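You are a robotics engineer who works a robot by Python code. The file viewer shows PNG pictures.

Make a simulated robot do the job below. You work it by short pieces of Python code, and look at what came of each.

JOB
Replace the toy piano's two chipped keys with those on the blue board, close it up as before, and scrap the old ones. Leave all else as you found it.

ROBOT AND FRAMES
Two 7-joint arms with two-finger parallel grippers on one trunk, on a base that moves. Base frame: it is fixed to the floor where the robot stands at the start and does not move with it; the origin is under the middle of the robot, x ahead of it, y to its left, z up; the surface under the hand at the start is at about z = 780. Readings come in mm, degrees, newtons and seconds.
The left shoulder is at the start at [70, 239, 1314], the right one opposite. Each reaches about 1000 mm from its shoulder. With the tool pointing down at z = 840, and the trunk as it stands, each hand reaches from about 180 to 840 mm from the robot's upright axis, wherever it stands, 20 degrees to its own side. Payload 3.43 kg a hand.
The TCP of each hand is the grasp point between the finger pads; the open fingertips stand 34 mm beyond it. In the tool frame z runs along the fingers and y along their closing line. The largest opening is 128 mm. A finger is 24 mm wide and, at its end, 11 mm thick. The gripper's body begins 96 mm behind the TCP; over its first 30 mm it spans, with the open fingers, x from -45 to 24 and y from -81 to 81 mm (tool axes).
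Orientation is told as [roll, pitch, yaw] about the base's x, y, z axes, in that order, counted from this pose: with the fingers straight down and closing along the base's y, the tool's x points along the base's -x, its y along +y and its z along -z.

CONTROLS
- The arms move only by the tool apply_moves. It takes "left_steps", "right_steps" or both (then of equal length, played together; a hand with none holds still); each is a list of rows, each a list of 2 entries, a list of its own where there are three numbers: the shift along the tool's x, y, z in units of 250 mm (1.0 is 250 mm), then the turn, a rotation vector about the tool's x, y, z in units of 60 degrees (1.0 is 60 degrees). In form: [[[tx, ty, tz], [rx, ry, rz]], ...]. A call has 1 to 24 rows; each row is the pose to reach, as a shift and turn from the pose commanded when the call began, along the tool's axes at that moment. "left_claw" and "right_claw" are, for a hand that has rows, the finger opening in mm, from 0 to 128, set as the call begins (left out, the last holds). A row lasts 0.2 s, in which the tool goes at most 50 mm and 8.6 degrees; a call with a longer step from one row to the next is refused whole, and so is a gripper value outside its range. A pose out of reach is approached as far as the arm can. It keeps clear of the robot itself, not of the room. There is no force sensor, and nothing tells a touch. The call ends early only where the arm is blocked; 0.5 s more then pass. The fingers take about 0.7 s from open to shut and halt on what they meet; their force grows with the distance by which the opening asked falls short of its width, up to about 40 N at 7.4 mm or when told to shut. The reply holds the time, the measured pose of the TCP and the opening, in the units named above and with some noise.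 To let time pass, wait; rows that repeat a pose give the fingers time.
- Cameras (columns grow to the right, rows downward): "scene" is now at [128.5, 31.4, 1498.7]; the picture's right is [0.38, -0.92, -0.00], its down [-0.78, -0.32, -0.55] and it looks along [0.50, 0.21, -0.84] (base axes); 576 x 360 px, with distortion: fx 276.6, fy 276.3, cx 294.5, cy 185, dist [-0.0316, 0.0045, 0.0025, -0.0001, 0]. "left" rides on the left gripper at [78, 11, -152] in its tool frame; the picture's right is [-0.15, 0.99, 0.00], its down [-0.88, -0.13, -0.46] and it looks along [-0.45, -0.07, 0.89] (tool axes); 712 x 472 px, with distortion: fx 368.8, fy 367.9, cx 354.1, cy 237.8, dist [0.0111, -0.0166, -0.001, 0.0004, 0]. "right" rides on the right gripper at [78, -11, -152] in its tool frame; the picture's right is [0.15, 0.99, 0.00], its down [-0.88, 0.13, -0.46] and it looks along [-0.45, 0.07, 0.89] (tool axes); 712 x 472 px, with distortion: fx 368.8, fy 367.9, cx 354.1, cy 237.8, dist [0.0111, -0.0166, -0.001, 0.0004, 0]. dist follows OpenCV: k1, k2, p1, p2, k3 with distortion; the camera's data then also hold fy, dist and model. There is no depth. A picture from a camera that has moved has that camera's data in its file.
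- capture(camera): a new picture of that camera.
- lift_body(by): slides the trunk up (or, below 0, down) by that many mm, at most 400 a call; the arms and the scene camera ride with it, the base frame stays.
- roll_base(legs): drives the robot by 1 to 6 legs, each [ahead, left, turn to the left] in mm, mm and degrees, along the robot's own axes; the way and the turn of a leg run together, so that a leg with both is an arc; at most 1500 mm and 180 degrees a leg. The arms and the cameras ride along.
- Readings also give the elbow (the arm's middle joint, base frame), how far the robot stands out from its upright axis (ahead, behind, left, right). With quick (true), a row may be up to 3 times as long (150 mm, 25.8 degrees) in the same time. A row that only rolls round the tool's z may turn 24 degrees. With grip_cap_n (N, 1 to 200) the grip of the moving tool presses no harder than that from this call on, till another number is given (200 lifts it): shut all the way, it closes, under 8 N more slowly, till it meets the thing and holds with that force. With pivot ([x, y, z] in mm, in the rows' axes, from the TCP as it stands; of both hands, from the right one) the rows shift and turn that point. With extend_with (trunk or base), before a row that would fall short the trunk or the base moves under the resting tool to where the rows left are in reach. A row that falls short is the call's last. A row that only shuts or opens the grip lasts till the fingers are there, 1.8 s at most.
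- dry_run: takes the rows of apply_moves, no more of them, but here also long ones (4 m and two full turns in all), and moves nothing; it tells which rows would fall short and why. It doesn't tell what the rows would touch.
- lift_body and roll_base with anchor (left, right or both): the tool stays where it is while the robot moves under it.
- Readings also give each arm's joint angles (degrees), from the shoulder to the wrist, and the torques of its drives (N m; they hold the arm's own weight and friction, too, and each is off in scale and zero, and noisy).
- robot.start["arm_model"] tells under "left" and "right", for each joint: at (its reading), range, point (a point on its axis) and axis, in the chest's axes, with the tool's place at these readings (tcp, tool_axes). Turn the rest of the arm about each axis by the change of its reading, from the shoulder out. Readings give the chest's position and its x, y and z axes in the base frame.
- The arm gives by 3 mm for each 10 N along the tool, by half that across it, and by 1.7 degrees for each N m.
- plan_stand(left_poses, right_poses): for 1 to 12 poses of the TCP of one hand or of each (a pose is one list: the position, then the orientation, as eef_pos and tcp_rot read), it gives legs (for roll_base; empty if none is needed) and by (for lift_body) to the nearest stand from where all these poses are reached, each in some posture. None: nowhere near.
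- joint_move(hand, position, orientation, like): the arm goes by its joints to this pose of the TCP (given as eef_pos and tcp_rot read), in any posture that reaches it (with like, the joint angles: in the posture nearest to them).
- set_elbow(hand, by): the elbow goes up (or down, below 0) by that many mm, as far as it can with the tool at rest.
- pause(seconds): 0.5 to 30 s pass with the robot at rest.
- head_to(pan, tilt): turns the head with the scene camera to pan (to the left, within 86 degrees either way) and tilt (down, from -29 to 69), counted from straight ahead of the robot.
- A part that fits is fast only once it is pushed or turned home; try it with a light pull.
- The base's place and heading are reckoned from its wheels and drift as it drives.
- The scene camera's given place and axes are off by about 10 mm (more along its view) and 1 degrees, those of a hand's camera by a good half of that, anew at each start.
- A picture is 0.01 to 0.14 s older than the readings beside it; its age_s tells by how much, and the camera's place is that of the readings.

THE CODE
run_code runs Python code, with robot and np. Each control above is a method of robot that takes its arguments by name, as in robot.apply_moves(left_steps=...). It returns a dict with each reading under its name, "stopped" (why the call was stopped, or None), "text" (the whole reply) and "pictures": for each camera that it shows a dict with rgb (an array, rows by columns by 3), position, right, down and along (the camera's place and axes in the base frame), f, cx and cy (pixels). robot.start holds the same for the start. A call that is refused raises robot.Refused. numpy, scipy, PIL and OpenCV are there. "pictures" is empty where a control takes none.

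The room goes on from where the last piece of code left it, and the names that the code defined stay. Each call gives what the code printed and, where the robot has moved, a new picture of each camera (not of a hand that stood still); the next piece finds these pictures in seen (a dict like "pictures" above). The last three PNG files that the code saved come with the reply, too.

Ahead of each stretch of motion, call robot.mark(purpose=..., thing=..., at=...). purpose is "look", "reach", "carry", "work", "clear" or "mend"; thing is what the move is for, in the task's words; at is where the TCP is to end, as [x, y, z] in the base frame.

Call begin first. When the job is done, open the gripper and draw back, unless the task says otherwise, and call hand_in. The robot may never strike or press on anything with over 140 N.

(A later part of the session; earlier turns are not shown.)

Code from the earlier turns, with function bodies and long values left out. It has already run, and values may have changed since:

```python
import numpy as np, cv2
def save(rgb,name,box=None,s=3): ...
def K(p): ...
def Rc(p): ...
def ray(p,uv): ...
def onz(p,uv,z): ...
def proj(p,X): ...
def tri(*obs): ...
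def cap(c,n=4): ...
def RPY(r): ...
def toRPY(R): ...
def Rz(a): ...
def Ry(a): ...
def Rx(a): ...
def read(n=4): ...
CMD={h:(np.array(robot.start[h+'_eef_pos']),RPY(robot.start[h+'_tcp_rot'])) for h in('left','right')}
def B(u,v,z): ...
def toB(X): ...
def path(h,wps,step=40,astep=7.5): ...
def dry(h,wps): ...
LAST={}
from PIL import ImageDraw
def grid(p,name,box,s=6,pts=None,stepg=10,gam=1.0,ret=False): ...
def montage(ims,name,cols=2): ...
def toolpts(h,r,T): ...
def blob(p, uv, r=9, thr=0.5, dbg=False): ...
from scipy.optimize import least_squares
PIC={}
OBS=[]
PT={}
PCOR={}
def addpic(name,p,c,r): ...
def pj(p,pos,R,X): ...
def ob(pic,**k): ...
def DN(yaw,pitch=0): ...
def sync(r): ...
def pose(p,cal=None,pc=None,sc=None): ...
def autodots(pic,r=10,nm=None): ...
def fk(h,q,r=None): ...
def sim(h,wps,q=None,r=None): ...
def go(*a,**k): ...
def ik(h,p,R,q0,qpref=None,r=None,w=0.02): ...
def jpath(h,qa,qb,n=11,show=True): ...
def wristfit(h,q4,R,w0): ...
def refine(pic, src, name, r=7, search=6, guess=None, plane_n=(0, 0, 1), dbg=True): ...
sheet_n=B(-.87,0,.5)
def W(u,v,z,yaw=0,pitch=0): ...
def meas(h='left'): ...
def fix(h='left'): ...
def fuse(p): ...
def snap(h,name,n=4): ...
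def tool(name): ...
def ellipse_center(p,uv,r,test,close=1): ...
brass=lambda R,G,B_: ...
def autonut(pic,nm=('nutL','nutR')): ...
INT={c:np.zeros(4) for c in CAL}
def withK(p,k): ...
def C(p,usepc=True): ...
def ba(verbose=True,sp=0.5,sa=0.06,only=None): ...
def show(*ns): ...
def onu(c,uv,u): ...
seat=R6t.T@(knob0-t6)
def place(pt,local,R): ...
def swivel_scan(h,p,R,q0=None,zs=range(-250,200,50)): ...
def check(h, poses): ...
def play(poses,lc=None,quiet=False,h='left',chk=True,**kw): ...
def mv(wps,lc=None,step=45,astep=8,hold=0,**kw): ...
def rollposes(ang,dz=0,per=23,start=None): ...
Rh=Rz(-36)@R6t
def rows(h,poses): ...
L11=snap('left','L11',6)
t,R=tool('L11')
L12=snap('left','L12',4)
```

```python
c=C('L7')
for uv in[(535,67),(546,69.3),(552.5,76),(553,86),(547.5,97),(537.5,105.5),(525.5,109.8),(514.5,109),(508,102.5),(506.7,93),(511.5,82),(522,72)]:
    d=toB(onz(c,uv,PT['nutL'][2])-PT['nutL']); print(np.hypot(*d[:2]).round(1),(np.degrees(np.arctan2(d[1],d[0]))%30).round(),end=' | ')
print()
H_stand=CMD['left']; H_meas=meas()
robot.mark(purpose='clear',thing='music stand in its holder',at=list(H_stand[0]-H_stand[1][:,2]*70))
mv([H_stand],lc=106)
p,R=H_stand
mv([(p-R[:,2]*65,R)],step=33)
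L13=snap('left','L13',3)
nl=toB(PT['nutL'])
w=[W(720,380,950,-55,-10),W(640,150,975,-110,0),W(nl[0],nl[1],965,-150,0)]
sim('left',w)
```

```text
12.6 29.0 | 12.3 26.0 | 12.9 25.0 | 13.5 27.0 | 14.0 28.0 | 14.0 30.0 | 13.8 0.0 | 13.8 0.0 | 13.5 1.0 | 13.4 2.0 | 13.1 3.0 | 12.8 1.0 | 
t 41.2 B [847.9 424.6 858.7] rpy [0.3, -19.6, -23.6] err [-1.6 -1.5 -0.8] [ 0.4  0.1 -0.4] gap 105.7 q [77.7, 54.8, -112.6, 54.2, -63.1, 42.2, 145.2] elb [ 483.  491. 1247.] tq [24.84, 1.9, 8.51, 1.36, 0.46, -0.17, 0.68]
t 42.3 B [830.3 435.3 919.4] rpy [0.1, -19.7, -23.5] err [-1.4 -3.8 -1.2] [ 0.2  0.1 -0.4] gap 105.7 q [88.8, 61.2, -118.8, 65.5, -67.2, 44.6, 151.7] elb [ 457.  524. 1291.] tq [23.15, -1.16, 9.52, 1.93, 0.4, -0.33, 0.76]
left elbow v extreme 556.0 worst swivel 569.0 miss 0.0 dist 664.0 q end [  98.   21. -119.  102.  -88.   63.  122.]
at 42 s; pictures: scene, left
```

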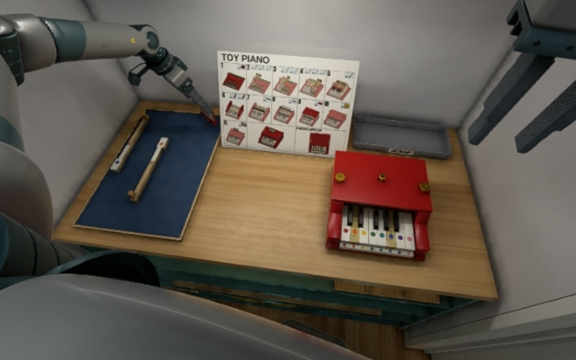

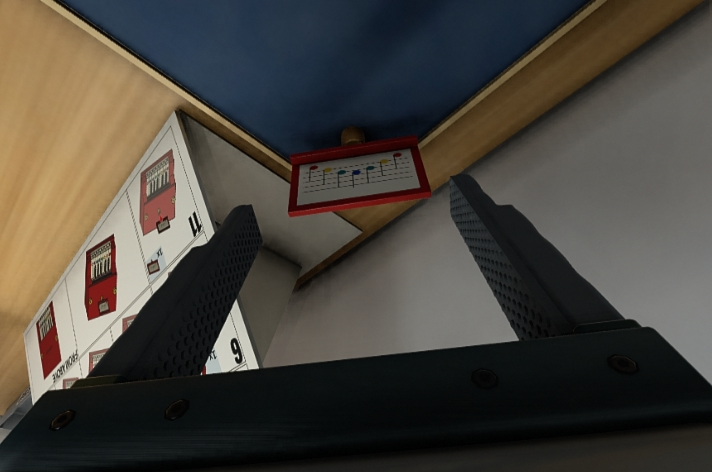

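```python
robot.mark(purpose='reach',thing="the lid's left thumb nut",at=list(B(nl[0],nl[1],910)))
fix(); mv(w,lc=44)
L14=snap('left','L14',4)
fix(); p,R=W(nl[0],nl[1],965,-150,0); j7=LAST['left_joint angles'][6]
ang=285 if j7-285>-168 else 255
ps=rollposes(ang,start=(p,R)); play(ps)
L15=snap('left','L15',4)
montage([grid(L14,None,(130,0,530,300),3,proj(C(L14),[PT[k] for k in('nutL','nutR','knob','lidFL','lidBL')]),20,ret=1),grid(L15,None,(130,0,530,300),3,proj(C(L15),[PT[k] for k in('nutL','nutR','knob','lidFL','lidBL')]),20,ret=1)],'a.png',1)
```

```text
t 46.1 B [606.  -48.  963.5] rpy [0.2, 0.2, -136.9] err [ 2.   0.4 -1.5] [-0.  -0.3 -0. ] gap 50.6 q [97.1, 21.1, -118.0, 102.5, -89.4, 63.8, 122.9] elb [ 581.  255. 1348.] tq [28.07, -2.55, 10.88, 3.19, 0.18, -0.03, 0.67]
Traceback (most recent call last):
  File "code41", line 7, in <module>
    ps=rollposes(ang,start=(p,R)); play(ps)
                                   ~~~~^^^^
  File "code34", line 15, in play
    r=robot.apply_moves(**a); LAST.clear(); LAST.update(r); CMD[h]=poses[i:i+size][-1]
Refused: row 1 steps farther than a row can; nothing moved
at 46 s; pictures: scene, left
```

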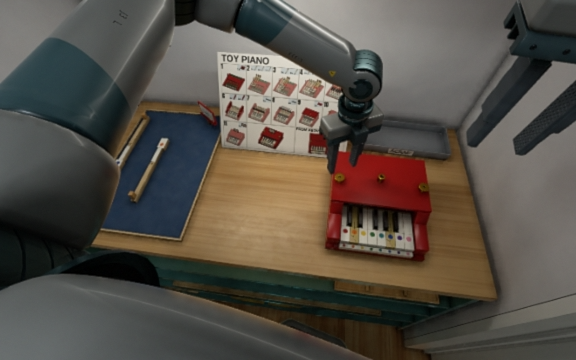

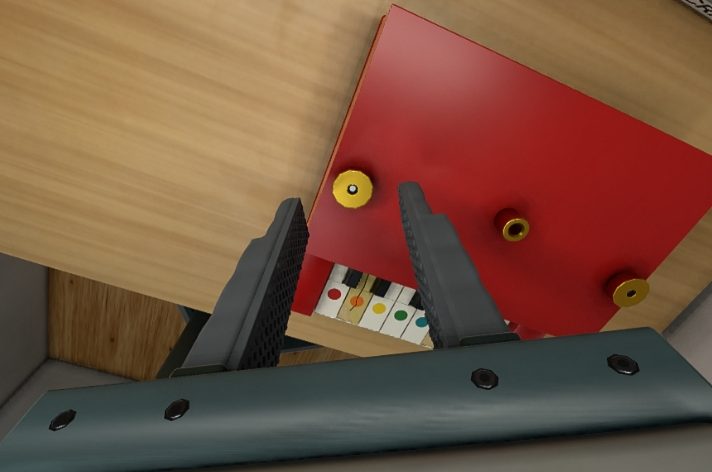

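```python
ps=rollposes(285); play(ps,lc=44)
L15=snap('left','L15',4)
montage([grid(L14,None,(300,0,700,340),3,proj(C(L14),[PT[k] for k in('nutL','nutR','knob','lidFL','lidBL','red','yel','grn')]),20,ret=1),grid(L15,None,(130,50,530,300),3,proj(C(L15),[PT[k] for k in('nutL','nutR','knob','lidFL','lidBL')]),20,ret=1)],'a.png',1)
```

```text
t 50.1 B [603.4 -48.3 964.2] rpy [0.4, -0.1, -61.7] err [-2.6 -0.3  0.7] [ 0.1 -0.1  0.2] gap 44.4 q [96.3, 21.6, -116.7, 102.9, -90.2, 64.9, -161.8] elb [ 581.  261. 1344.] tq [27.74, -2.19, 9.63, 4.03, 0.09, 0.04, 0.66]
at 50 s; pictures: scene, left
```

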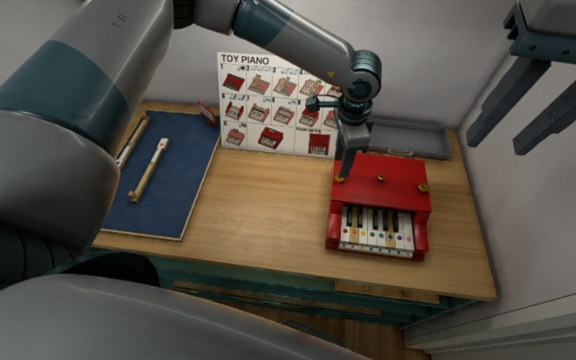

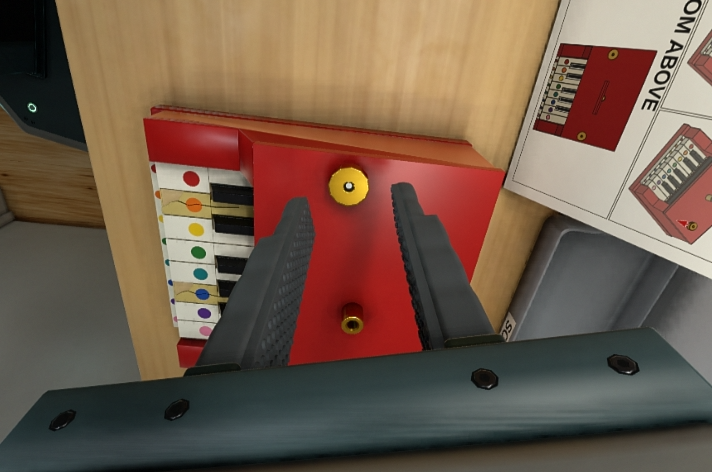

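```python
autodots('L14',9,['red','yel','grn']); autodots('L15',10,['red','yel','grn','teal','pur'])
def crops(pic,items,half=24,s=8,gam=1.,name='a.png',cols=4):
    ims=[]
    for it in items:
        pc,n=(pic,it) if pic else it
        uv=proj(C(pc),PT[n]) if isinstance(n,str) else np.array(n,float)
        im=grid(PIC[pc],None,(uv[0]-half,uv[1]-half,int(uv[0]-half)+2*half,int(uv[1]-half)+2*half),s,uv if isinstance(n,str) else None,10,gam,True)
        ImageDraw.Draw(im).text((30,im.height-14),f'{pc} {n} {uv.round(1)}',fill=(255,255,255)); ims.append(im)
    montage(ims,name,cols)
crops(None,[('L14',k) for k in('nutL','nutR','knob','lidBL')]+[('L15',k) for k in('nutL','knob','lidFL','lidBL','s2','s3')],half=26,s=8)
```

```text
red [1.6 1.5]; yel [1.3 1.7]; grn [1.2 1.8]; 
red [-1.5  1.6]; yel [-1.5  1.2]; grn [-1.4  1.1]; teal [-1.4  1. ]; pur [-1.3  0.9];
at 50 s; pictures: a.png
```

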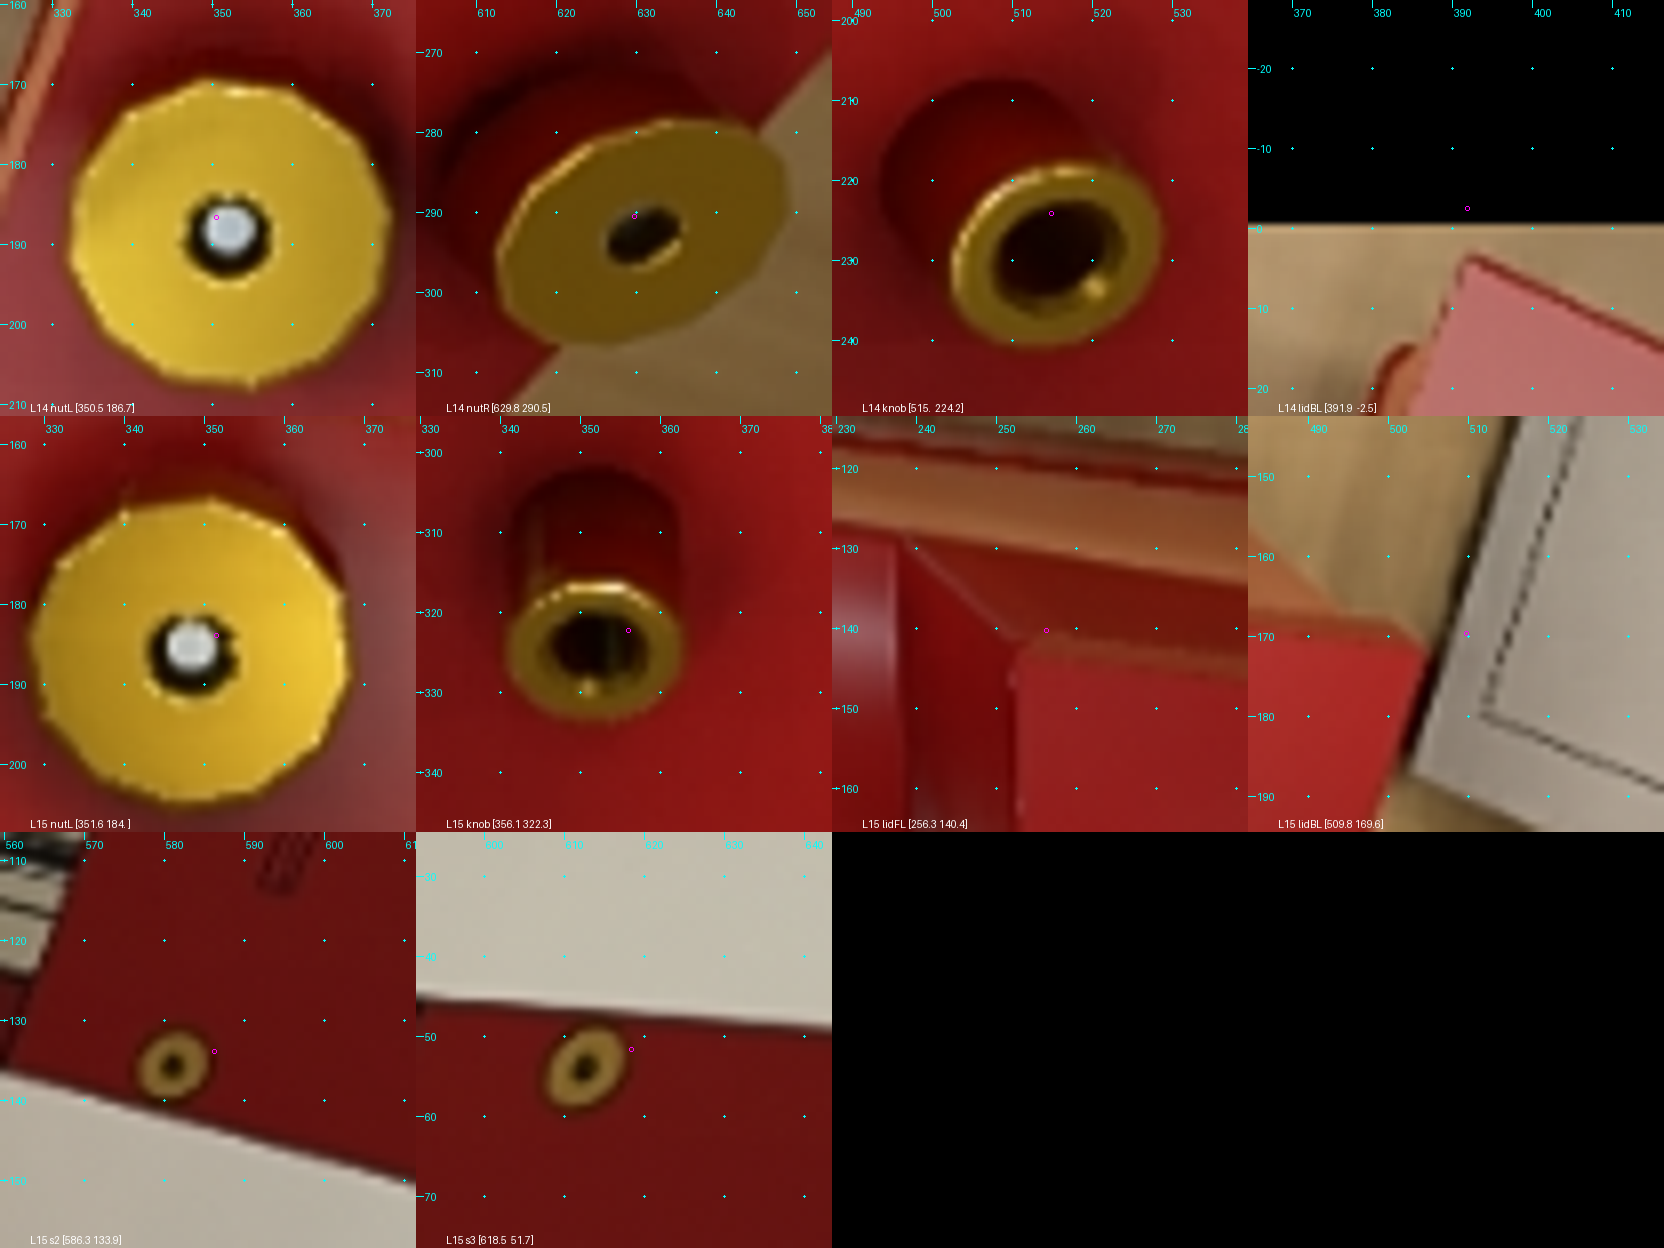

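```python
ob('L14',nutL=(352.2,188.9),nutR=(630.8,292.6),knob=(515.5,229.4),lidBL=(391.8,3.3))
ob('L15',nutL=(348.2,185.8),knob=(351.9,324.8),lidFL=(252.3,143),lidBL=(504.8,171.7),s2=(581,135.6),s3=(612.5,53.8),s1=(511.7,179.7))
sd=ba(only=['L0','L4','L5','L7','L10','L14','L15','R2','R3'])
show('nutL','nutR','knob','sock','lidFL','lidFR','lidBL','lidBR','red','pink')
for k in('L14','L15'): t,R=tool(k); print(k,toB(t),toRPY(R))
```

```text
left [ 0.55  0.26 -0.12  2.68 -2.51  0.9 ] +- [0.1  0.06 0.04 0.34 0.36 0.65] [-0.54 -0.35 -1.28  0.18] +- [0.22 0.59 0.77 0.15]
right [-0.83  0.03  0.2   3.86  2.24  9.27] +- [0.15 0.13 0.06 0.29 0.34 0.74] [-0.47  0.89 -0.43 -0.39] +- [0.25 0.9  1.05 0.25]
scene [-0.31 -0.37 -1.41  3.71  0.86 -5.33] +- [0.32 0.24 0.12 3.03 3.8  4.8 ] [ 0.01  0.45  0.25 -0.26] +- [0.55 1.59 1.41 0.44]
tip [11.7  33.38] chi2 189.7 379 {0: [1.81, -0.49, -0.0], 1: [1.56, 0.43, -0.07], 2: [0.0, 0.0, 0.0]}
L0 rms 0.3 pc [ 0.03  0.    0.02  0.25 -0.3  -0.07] []
L10 rms 0.19 pc [-0.01 -0.02 -0.01 -0.34  0.41  0.04] []
L14 rms 0.19 pc [-0.05  0.01  0.03  0.07  0.31  0.05] []
L15 rms 0.13 pc [-0.02  0.07 -0.01  0.91  0.93  0.67] []
L4 rms 0.36 pc [-0.    0.   -0.04  0.23 -0.36 -0.52] [('lidBL', [1.2, -0.7])]
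L5 rms 0.25 pc [-0.07  0.   -0.   -0.85 -0.04  0.62] []
L7 rms 0.14 pc [-0.01 -0.01  0.02  0.31 -0.08 -0.98] []
R2 rms 0.43 pc [ 0.04  0.06 -0.    0.82 -0.37 -0.32] [('pTR', [1.1, -0.7]), ('ledgeR', [-0.4, -1.8])]
R3 rms 0.4 pc [ 0.02 -0.04 -0.01 -0.25  0.86  0.54] []
nutL [603.2 -48.9 888.1] [0.3 0.3 0.5]
nutR [ 602.9 -274.3  888.3] [0.4 0.4 0.6]
knob [ 618.1 -161.6  892.5] [0.3 0.3 0.6]
sock [855.8 421.1 804.6] [0.5 0.4 0.7]
lidFL [538.3 -31.7 873.7] [0.3 0.3 0.7]
lidFR [ 538.5 -291.4  874.3] [0.4 0.5 0.8]
lidBL [708.  -32.1 874.3] [0.3 0.3 0.6]
lidBR [ 706.5 -291.1  874.8] [0.7 0.6 0.9]
red [476.3 -79.1 826.2] [0.3 0.3 0.7]
pink [ 476.  -244.5  825.7] [0.4 0.4 0.7]
L14 [606.18068241 -47.74013129 964.02601576] [   0.22428252    0.28655901 -136.84735374]
L15 [604.81660506 -47.1612481  965.01389545] [  0.48823955  -0.08751763 -61.71655567]
at 50 s; pictures: none, as the robot has not moved
```

```python
def locate(pic,pts,sp=.7,sa=.08):
    # pose of one new picture from known points (the map stays as it is)
    p=PIC[pic]; X=np.array([PT[n] for n in pts]); uv=np.array([pts[n] for n in pts],float); q=withK(p,INT[p['cam']])
    f=lambda x: np.r_[(pj(q,*pose(p,None,x),X)-uv).ravel()/.35,x/np.array([sa]*3+[sp]*3)]
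    s=least_squares(f,np.zeros(6)); PCOR[pic]=s.x; print(pic,'pc',s.x.round(2),'res',(s.fun[:-6]*.35).round(1)); return tool(pic)
def intool(uv,ztool):
    # point in the tool frame seen at uv with given tool z
    p=PIC['L15']; c=C(p); t,R=tool('L15'); o,d=ray(c,uv); o=R.T@(o-t); d=R.T@d; return o+d*(ztool-o[2])/d[2]
def toolpx(T):
    t,R=tool('L15'); return proj(C('L15'),t+np.atleast_2d(T)@R.T)
nl=toB(PT['nutL']); CMD['left']=tool('L15')
mv([W(nl[0],nl[1],930,-75),W(nl[0],nl[1],911.5,-75)],step=20)
L16=snap('left','L16',4)
b,a=ellipse_center(L16,(352,210),34,brass); print(b,a,toolpx([0,0,23.4]),intool(b,23.4))
grid(L16,'a.png',(280,150,430,280),8,toolpx([0,0,23.4]),10)
```

```text
t 51.2 B [601.7 -49.7 909.9] rpy [-0.1, 0.0, -61.8] err [-1.5 -0.7 -1.6] [-0.   0.1  0.1] gap 44.4 q [91.1, 20.2, -118.3, 99.7, -94.1, 62.3, -161.6] elb [ 583.  250. 1306.] tq [28.16, -2.59, 10.18, 4.26, 0.2, -0.03, 0.71]
[353.94954534 218.77878417] 24.108792009795966 [351.27851613 217.93060804] [-0.68989883  1.30174088 23.4       ]
at 51 s; pictures: scene, left, a.png
```

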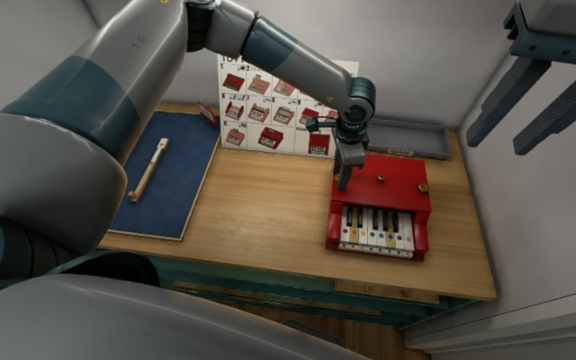

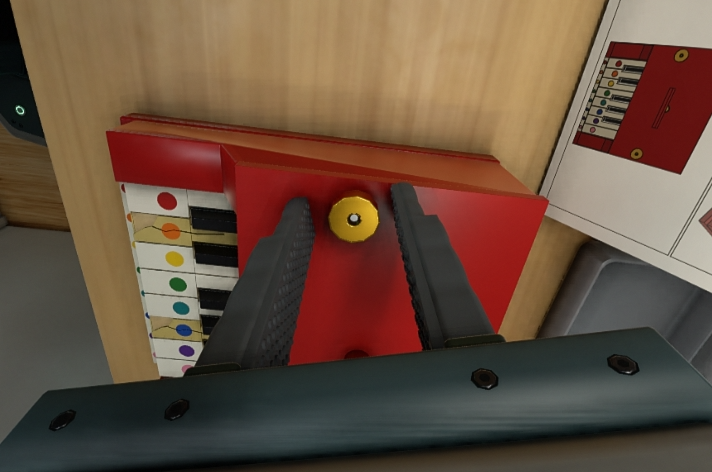

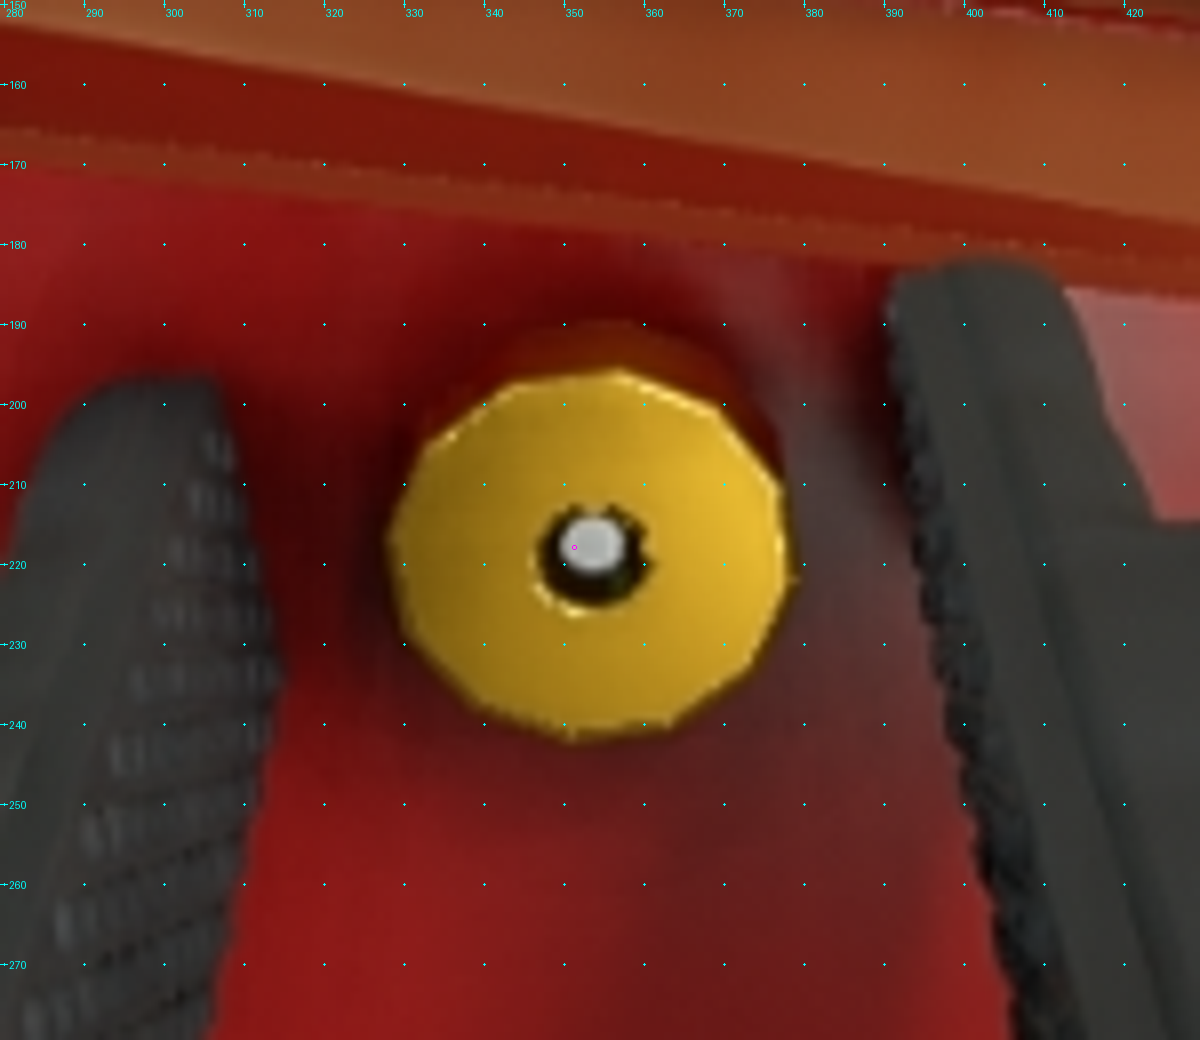

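```python
p,R=CMD['left']; tgt=(p+R@np.array([-0.2,1.2,-0.8]),R)
mv([tgt],lc=34)
mv([tgt],lc=0,grip_cap_n=25)
L17=snap('left','L17',3)
robot.mark(purpose='work',thing='unscrew the left thumb nut',at=list(tgt[0]))
play(rollposes(-90,per=18))
L18=snap('left','L18',3)
montage([grid(PIC[k],None,(300,170,400,260),8,toolpx([0,0,23.4]),10,ret=1) for k in('L17','L18')],'a.png')
```

```text
t 52.2 B [602.2 -48.5 910.7] rpy [-0.2, 0.1, -61.8] err [-2.3  0.3 -1.6] [-0.   0.2  0.1] gap 34.2 q [91.0, 20.3, -118.2, 99.4, -93.8, 62.3, -162.2] elb [ 583.  250. 1306.] tq [27.78, -2.52, 10.39, 3.8, 0.38, 0.03, 0.6]
t 53.0 B [603.2 -48.7 910.3] rpy [-0.1, 0.1, -61.8] err [-1.3  0.1 -2. ] [0.  0.1 0.1] gap 24.9 q [91.0, 20.3, -118.2, 99.4, -93.8, 62.4, -162.0] elb [ 583.  250. 1306.] tq [29.84, -2.11, 9.99, 3.23, -0.4, 0.09, 0.58]
t 54.6 B [602.1 -50.2 910.5] rpy [-0.1, 0.5, 27.7] err [-2.3 -1.4 -1.8] [-0.3  0.4 -0.4] gap 24.1 q [90.3, 20.8, -117.0, 99.5, -94.2, 63.2, -72.7] elb [ 582.  254. 1302.] tq [31.37, -0.71, 11.37, 2.2, -0.81, 0.46, 0.7]
at 55 s; pictures: scene, left, a.png
```

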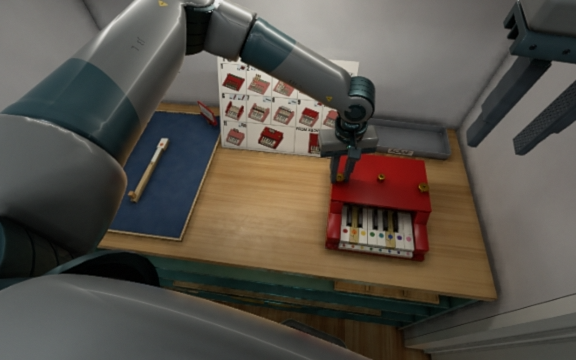

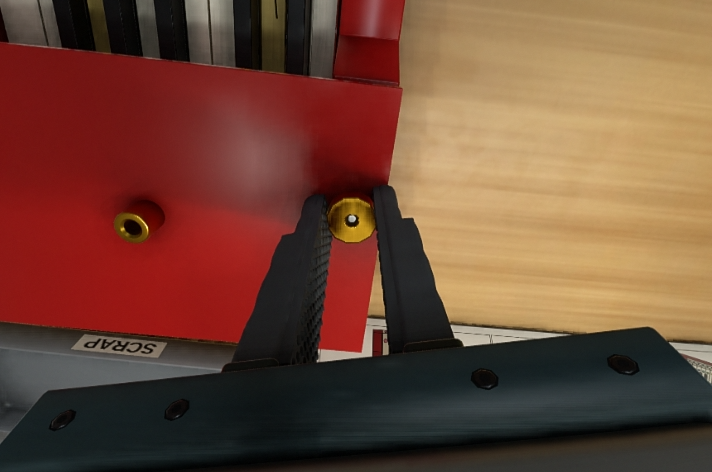

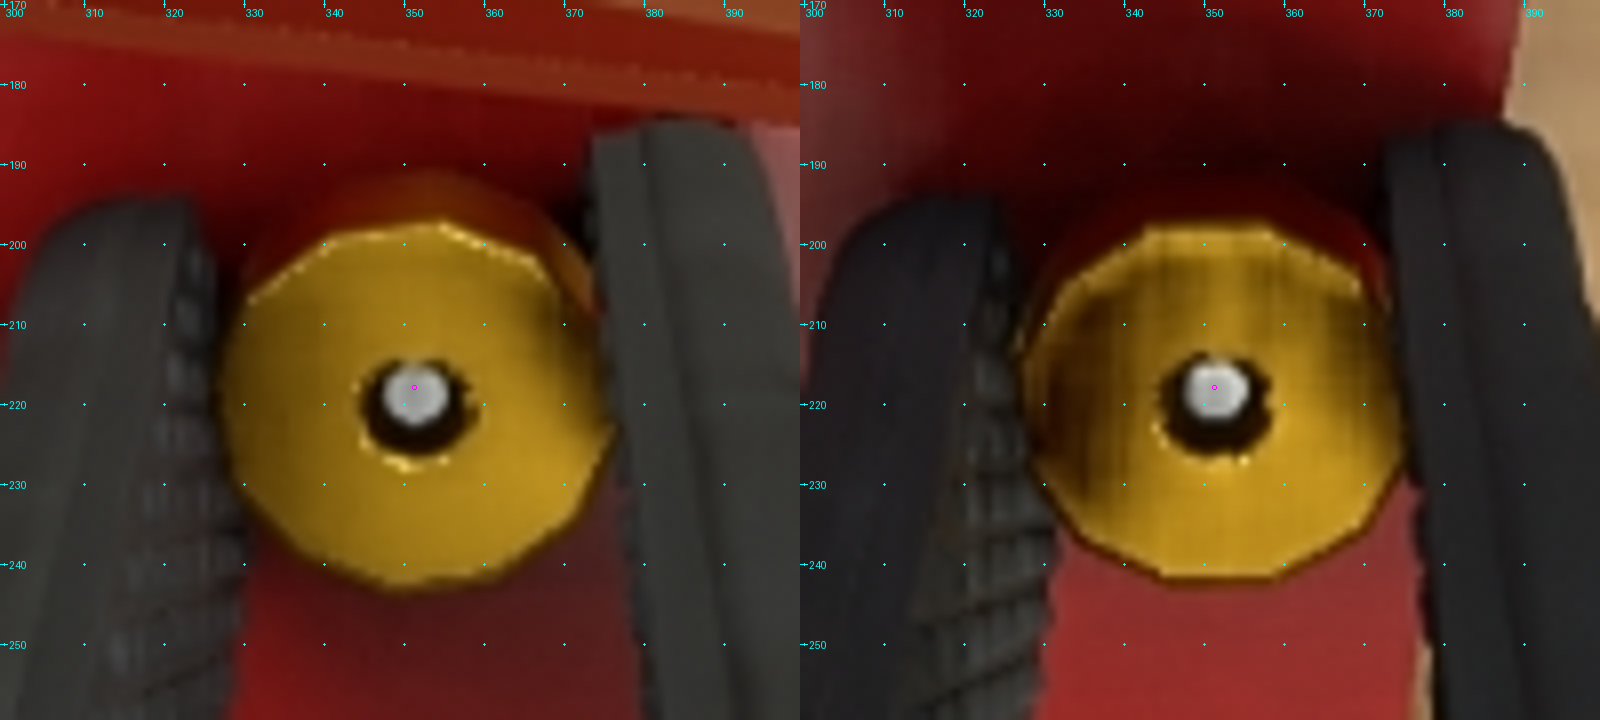

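```python
play(rollposes(-235,per=22))
L19=snap('left','L19',3)
montage([grid(PIC[k],None,(320,180,385,250),12,toolpx([0,0,23.4]),10,ret=1) for k in('L18','L19')],'a.png')
S6=snap('scene','S6',4); R7=snap('right','R7',4); autodots('R7',6); 
```

```text
t 57.3 B [603.9 -49.2 910.7] rpy [-0.3, -0.3, -97.3] err [-0.6 -0.4 -1.6] [-0.3  0.3 -0.4] gap 24.1 q [82.7, 23.5, -106.3, 99.2, -100.0, 72.1, 160.8] elb [ 574.  272. 1257.] tq [29.08, -0.52, 12.14, 3.37, -1.06, 0.19, 0.75]
red [ 0.4 -0.3]; yel [ 0.3 -0.3]; grn [ 0.2 -0.3]; teal [ 0.2 -0.2]; pur [ 0.1 -0.2]; pink [-0.  -0.2];
at 57 s; pictures: scene, left, a.png
```

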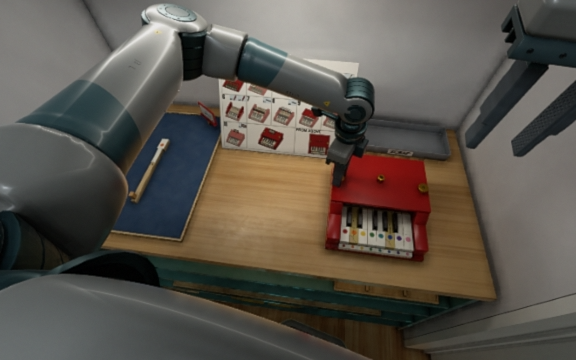

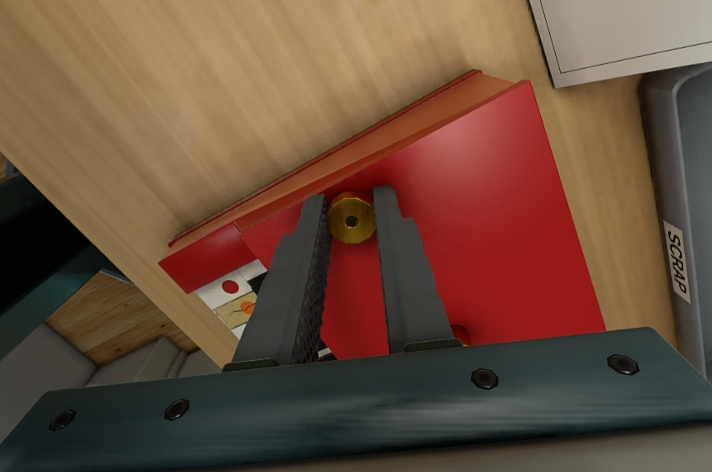

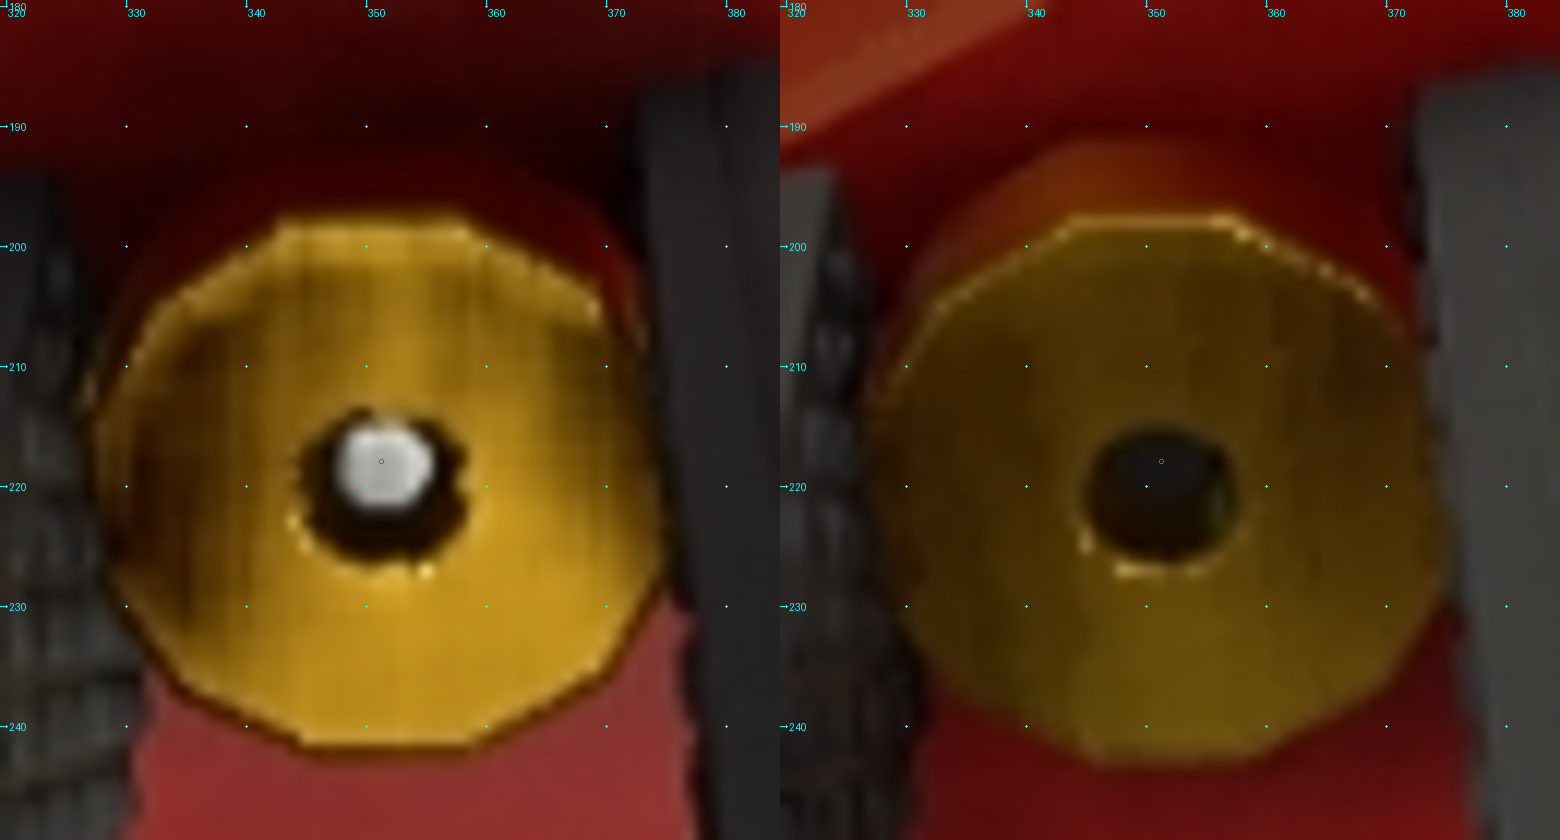

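```python
def flow(a,b,uv,r=10,search=8):
    A=PIC[a]['rgb'];Bm=PIC[b]['rgb'];s=8
    g=np.arange(-r*s,r*s+1)/s;gx,gy=np.meshgrid(g,g); T=cv2.remap(A,(uv[0]+gx).astype(np.float32),(uv[1]+gy).astype(np.float32),cv2.INTER_CUBIC)
    g=np.arange(-(r+search)*s,(r+search)*s+1)/s;gx,gy=np.meshgrid(g,g); I=cv2.remap(Bm,(uv[0]+gx).astype(np.float32),(uv[1]+gy).astype(np.float32),cv2.INTER_CUBIC)
    M=cv2.matchTemplate(I,T,cv2.TM_CCOEFF_NORMED);_,mx,_,loc=cv2.minMaxLoc(M); return (np.array(loc)/s-search),round(mx,2)
p,R=CMD['left']; mv([(p+[0,0,3],R)],hold=1)
L20=snap('left','L20',4)
for uv in[(528,80),(230,287),(160,262),(676,262),(351,220)]: print(uv,flow('L19','L20',uv))
c=C(L19); print('per 3mm', [ (proj(c,X-[0,0,3])-proj(c,X)).round(1) for X in(PT['lidBL'],PT['red'])])
montage([grid(PIC[k],None,(320,180,385,250),12,toolpx([0,0,23.4]),10,gam=.6,ret=1) for k in('L19','L20')],'a.png')
```

```text
t 57.8 B [603.9 -49.2 910.7] rpy [-0.3, -0.3, -97.3] err [-0.6 -0.4 -4.6] [-0.3  0.3 -0.4] gap 24.1 q [82.7, 23.5, -106.3, 99.4, -100.0, 72.1, 161.0] elb [ 574.  272. 1257.] tq [32.89, 0.51, 13.22, 3.68, -0.81, 0.74, 0.72]
(528, 80) (array([0.25 , 0.375]), 0.99)
(230, 287) (array([-0.25, -0.25]), 1.0)
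(160, 262) (array([-0.375, -0.375]), 1.0)
(676, 262) (array([-0.5 ,  0.75]), 0.98)
(351, 220) (array([0., 0.]), 1.0)
per 3mm [array([-2.6, -0.5]), array([ 1.2, -2.2])]
at 58 s; pictures: scene, a.png
```

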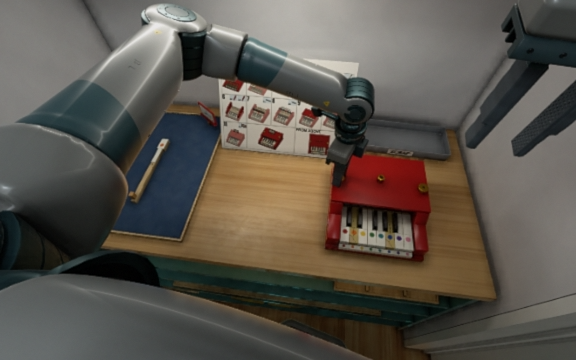

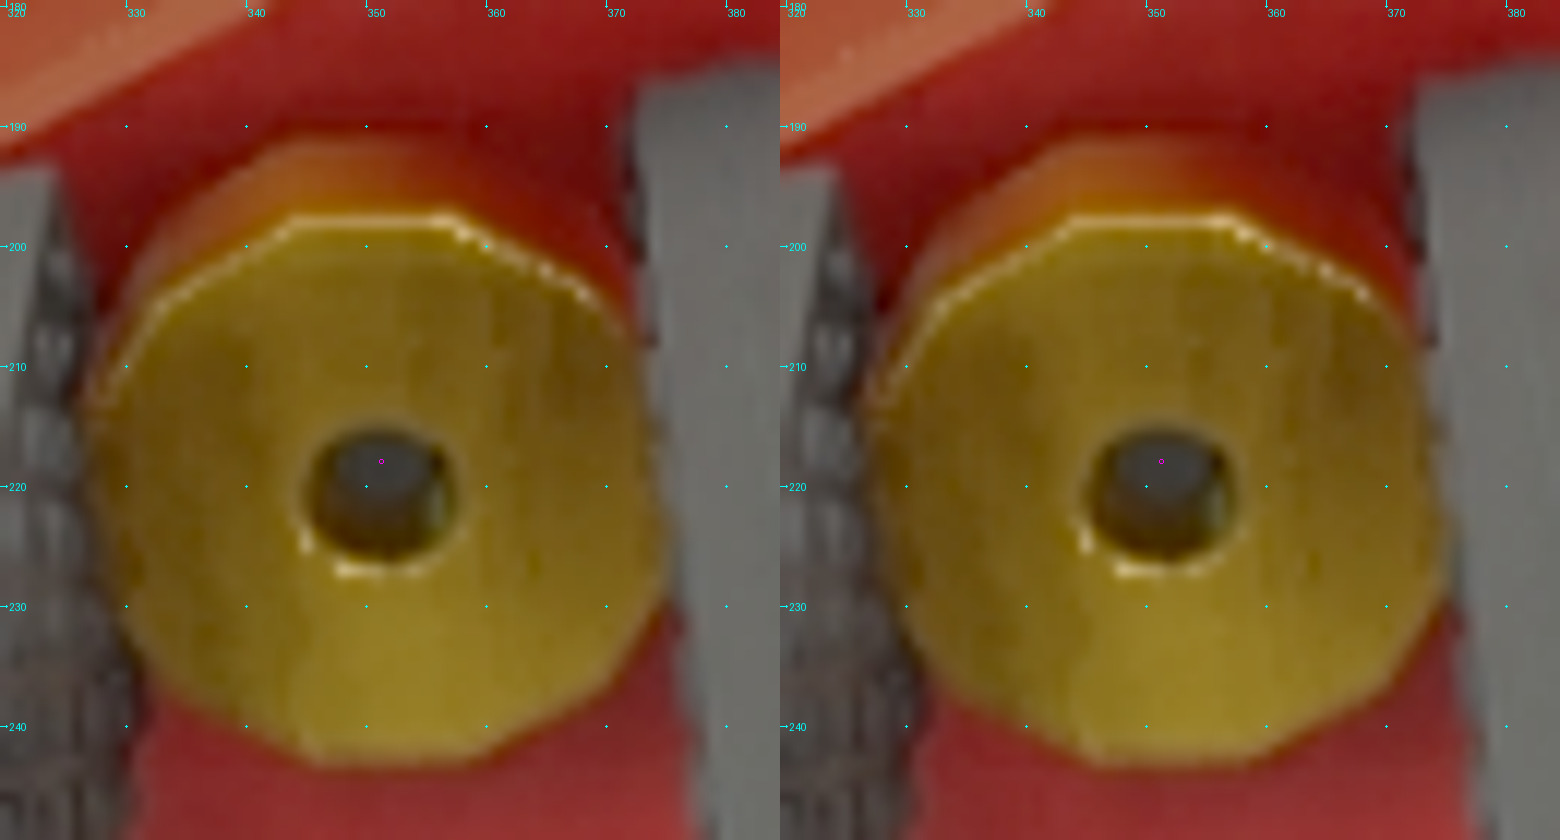

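```python
def stroke(back,fwd,dz=0.,tag=None,cap=25):
    p,R=CMD['left']
    play([(p+[0,0,dz],R)],lc=36,quiet=True)
    play(rollposes(back),quiet=True)
    if tag: snap('left',tag+'o',3)
    play([CMD['left']],lc=0,grip_cap_n=cap,quiet=True)
    if tag: snap('left',tag+'c',3)
    play(rollposes(fwd))
    if tag: snap('left',tag+'e',3)
stroke(328,-328,dz=-1.5,tag='N2')
montage([grid(PIC[k],None,(320,180,385,250),9,toolpx([0,0,23.4]),10,gam=.6,ret=1) for k in('N2o','N2c','N2e')],'a.png',3)
```

```text
t 66.7 B [602.3 -50.2 914.1] rpy [-0.2, -0.5, -97.0] err [-2.2 -1.4  0.3] [-0.5  0.3 -0.1] gap 24.3 q [83.4, 23.4, -106.8, 99.5, -99.5, 71.5, 161.4] elb [ 577.  273. 1263.] tq [28.86, 0.87, 9.73, 2.35, -1.14, 1.42, 0.66]
at 67 s; pictures: scene, a.png
```

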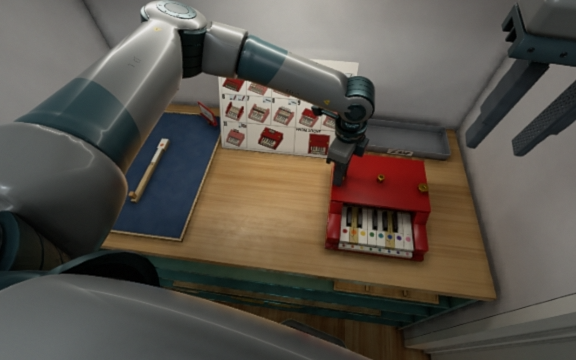

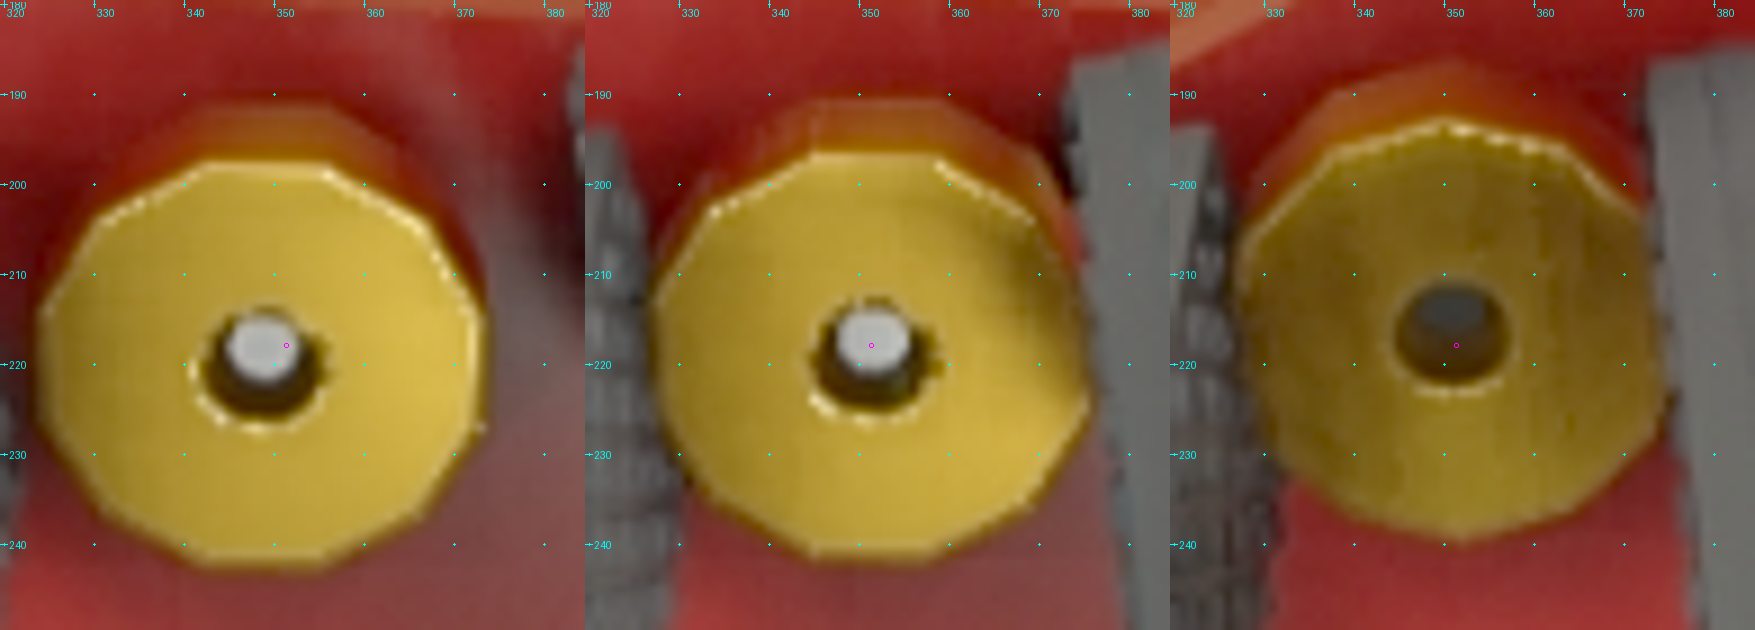

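```python
def pianocheck():
    global Rk
    Rk=snap('right','Rtmp',4); autodots('Rtmp',6); OBS[:]=[o for o in OBS if o[0]!='Rtmp']
pianocheck()
def pull(tag,dz=3):
    snap('left','pa',3); q0=np.array(LAST['left_joint torques'])
    p,R=CMD['left']; mv([(p+[0,0,dz],R)],hold=1); snap('left',tag,3)
    c=C('pa')
    for n in('lidBL','red','lidFL','lidBR','knob'):
        uv=proj(c,PT[n])
        if 20<uv[0]<690 and 20<uv[1]<320: print(n,flow('pa',tag,uv),'if free',(proj(c,PT[n]-[0,0,dz])-uv).round(1))
    print('dtq',(np.array(LAST['left_joint torques'])-q0).round(1))
pull('N2p')
montage([grid(PIC[k],None,(320,180,385,250),9,toolpx([0,0,23.4]),10,gam=.6,ret=1) for k in('pa','N2p')],'a.png',3)
```

```text
red [ 0.3 -0.6]; yel [ 0.1 -0.5]; grn [ 0.1 -0.5]; teal [ 0.  -0.5]; pur [-0.  -0.4]; pink [-0.1 -0.4]; 
t 67.2 B [602.3 -50.2 914.1] rpy [-0.2, -0.5, -96.9] err [-2.2 -1.4 -2.7] [-0.5  0.3 -0. ] gap 24.3 q [83.4, 23.4, -106.8, 99.6, -99.5, 71.6, 161.7] elb [ 577.  273. 1263.] tq [31.75, 0.69, 11.04, 3.15, -0.78, 1.41, 0.72]
lidBL (array([0.625, 1.375]), 0.99) if free [-2.6 -0.5]
red (array([-0.875, -0.75 ]), 1.0) if free [ 1.1 -2.2]
lidFL (array([-0.5  , -0.625]), 0.86) if free [ 1.4 -2.3]
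dtq [ 2.9 -0.2  1.3  0.8  0.4 -0.   0.1]
at 67 s; pictures: scene, a.png
```

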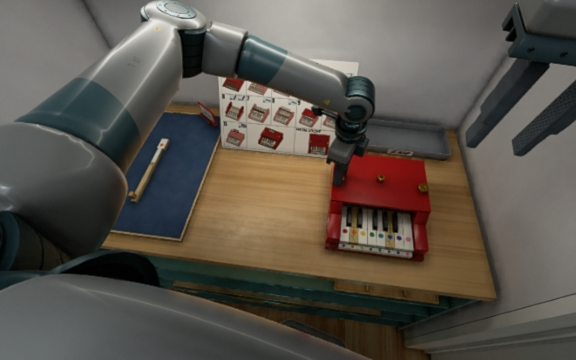

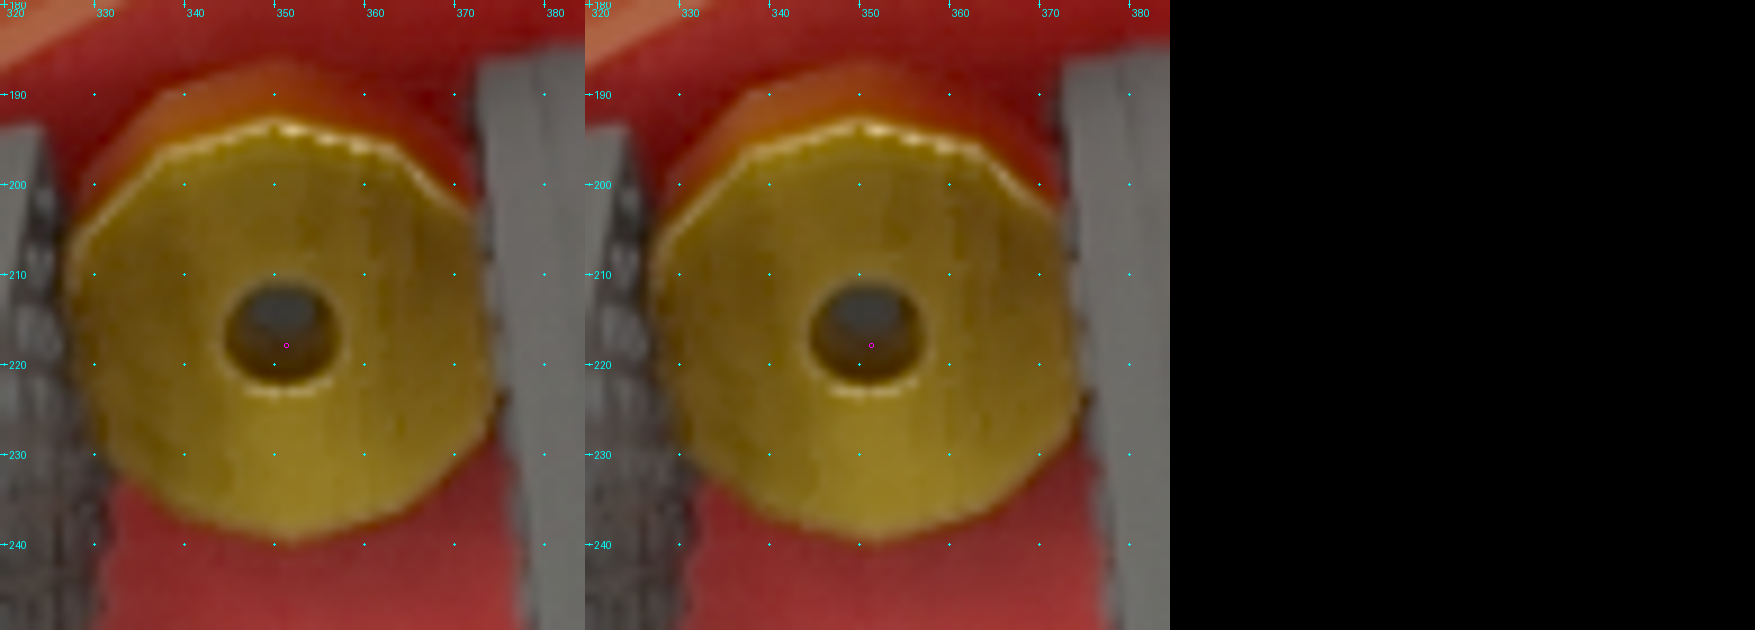

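```python
def stud(k):
    p=PIC[k]; b,a=ellipse_center(p,(351,219),30,brass); s,sa=ellipse_center(p,b,9,lambda R,G,B_:(B_>0.75*R)&(B_>100))
    h,ha=ellipse_center(p,b,9,lambda R,G,B_:(R<0.5*np.percentile(R,85))|((B_>0.6*R)))
    print(k,'nut',b.round(2),round(a,2),'stud',s.round(2),round(sa,2),'hole',h.round(2),round(ha,2),'d',(s-b).round(2),(s-h).round(2))
for k in('L16','L17','L18','N2o','N2c'): stud(k)
print(toolpx([[0,0,23],[0,0,24]]))
montage([grid(PIC[k],None,(338,205,366,233),20,None,5,gam=.7,ret=1) for k in('L17','L18','L19','N2o','N2c','N2e')],'a.png',3)
```

```text
L16 nut [353.95 218.78] 24.11 stud [353.67 217.6 ] 3.45 hole [353.72 219.07] 6.47 d [-0.28 -1.18] [-0.06 -1.48]
L17 nut [351.56 220.19] 23.68 stud [351.52 218.96] 3.43 hole [351.57 220.52] 6.37 d [-0.05 -1.22] [-0.05 -1.55]
L18 nut [351.2  219.82] 23.0 stud [351.7  218.27] 3.43 hole [351.37 220.08] 6.75 d [ 0.51 -1.55] [ 0.33 -1.81]
N2o nut [349.21 219.83] 23.75 stud [348.8 218.2] 3.13 hole [348.64 220.53] 6.12 d [-0.42 -1.63] [ 0.16 -2.33]
N2c nut [351.4  219.02] 23.55 stud [351.64 217.3 ] 3.18 hole [351.42 219.57] 6.09 d [ 0.24 -1.72] [ 0.22 -2.27]
[[351.271126   218.25304719]
 [351.28955052 217.44917931]]
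at 67 s; pictures: a.png
```

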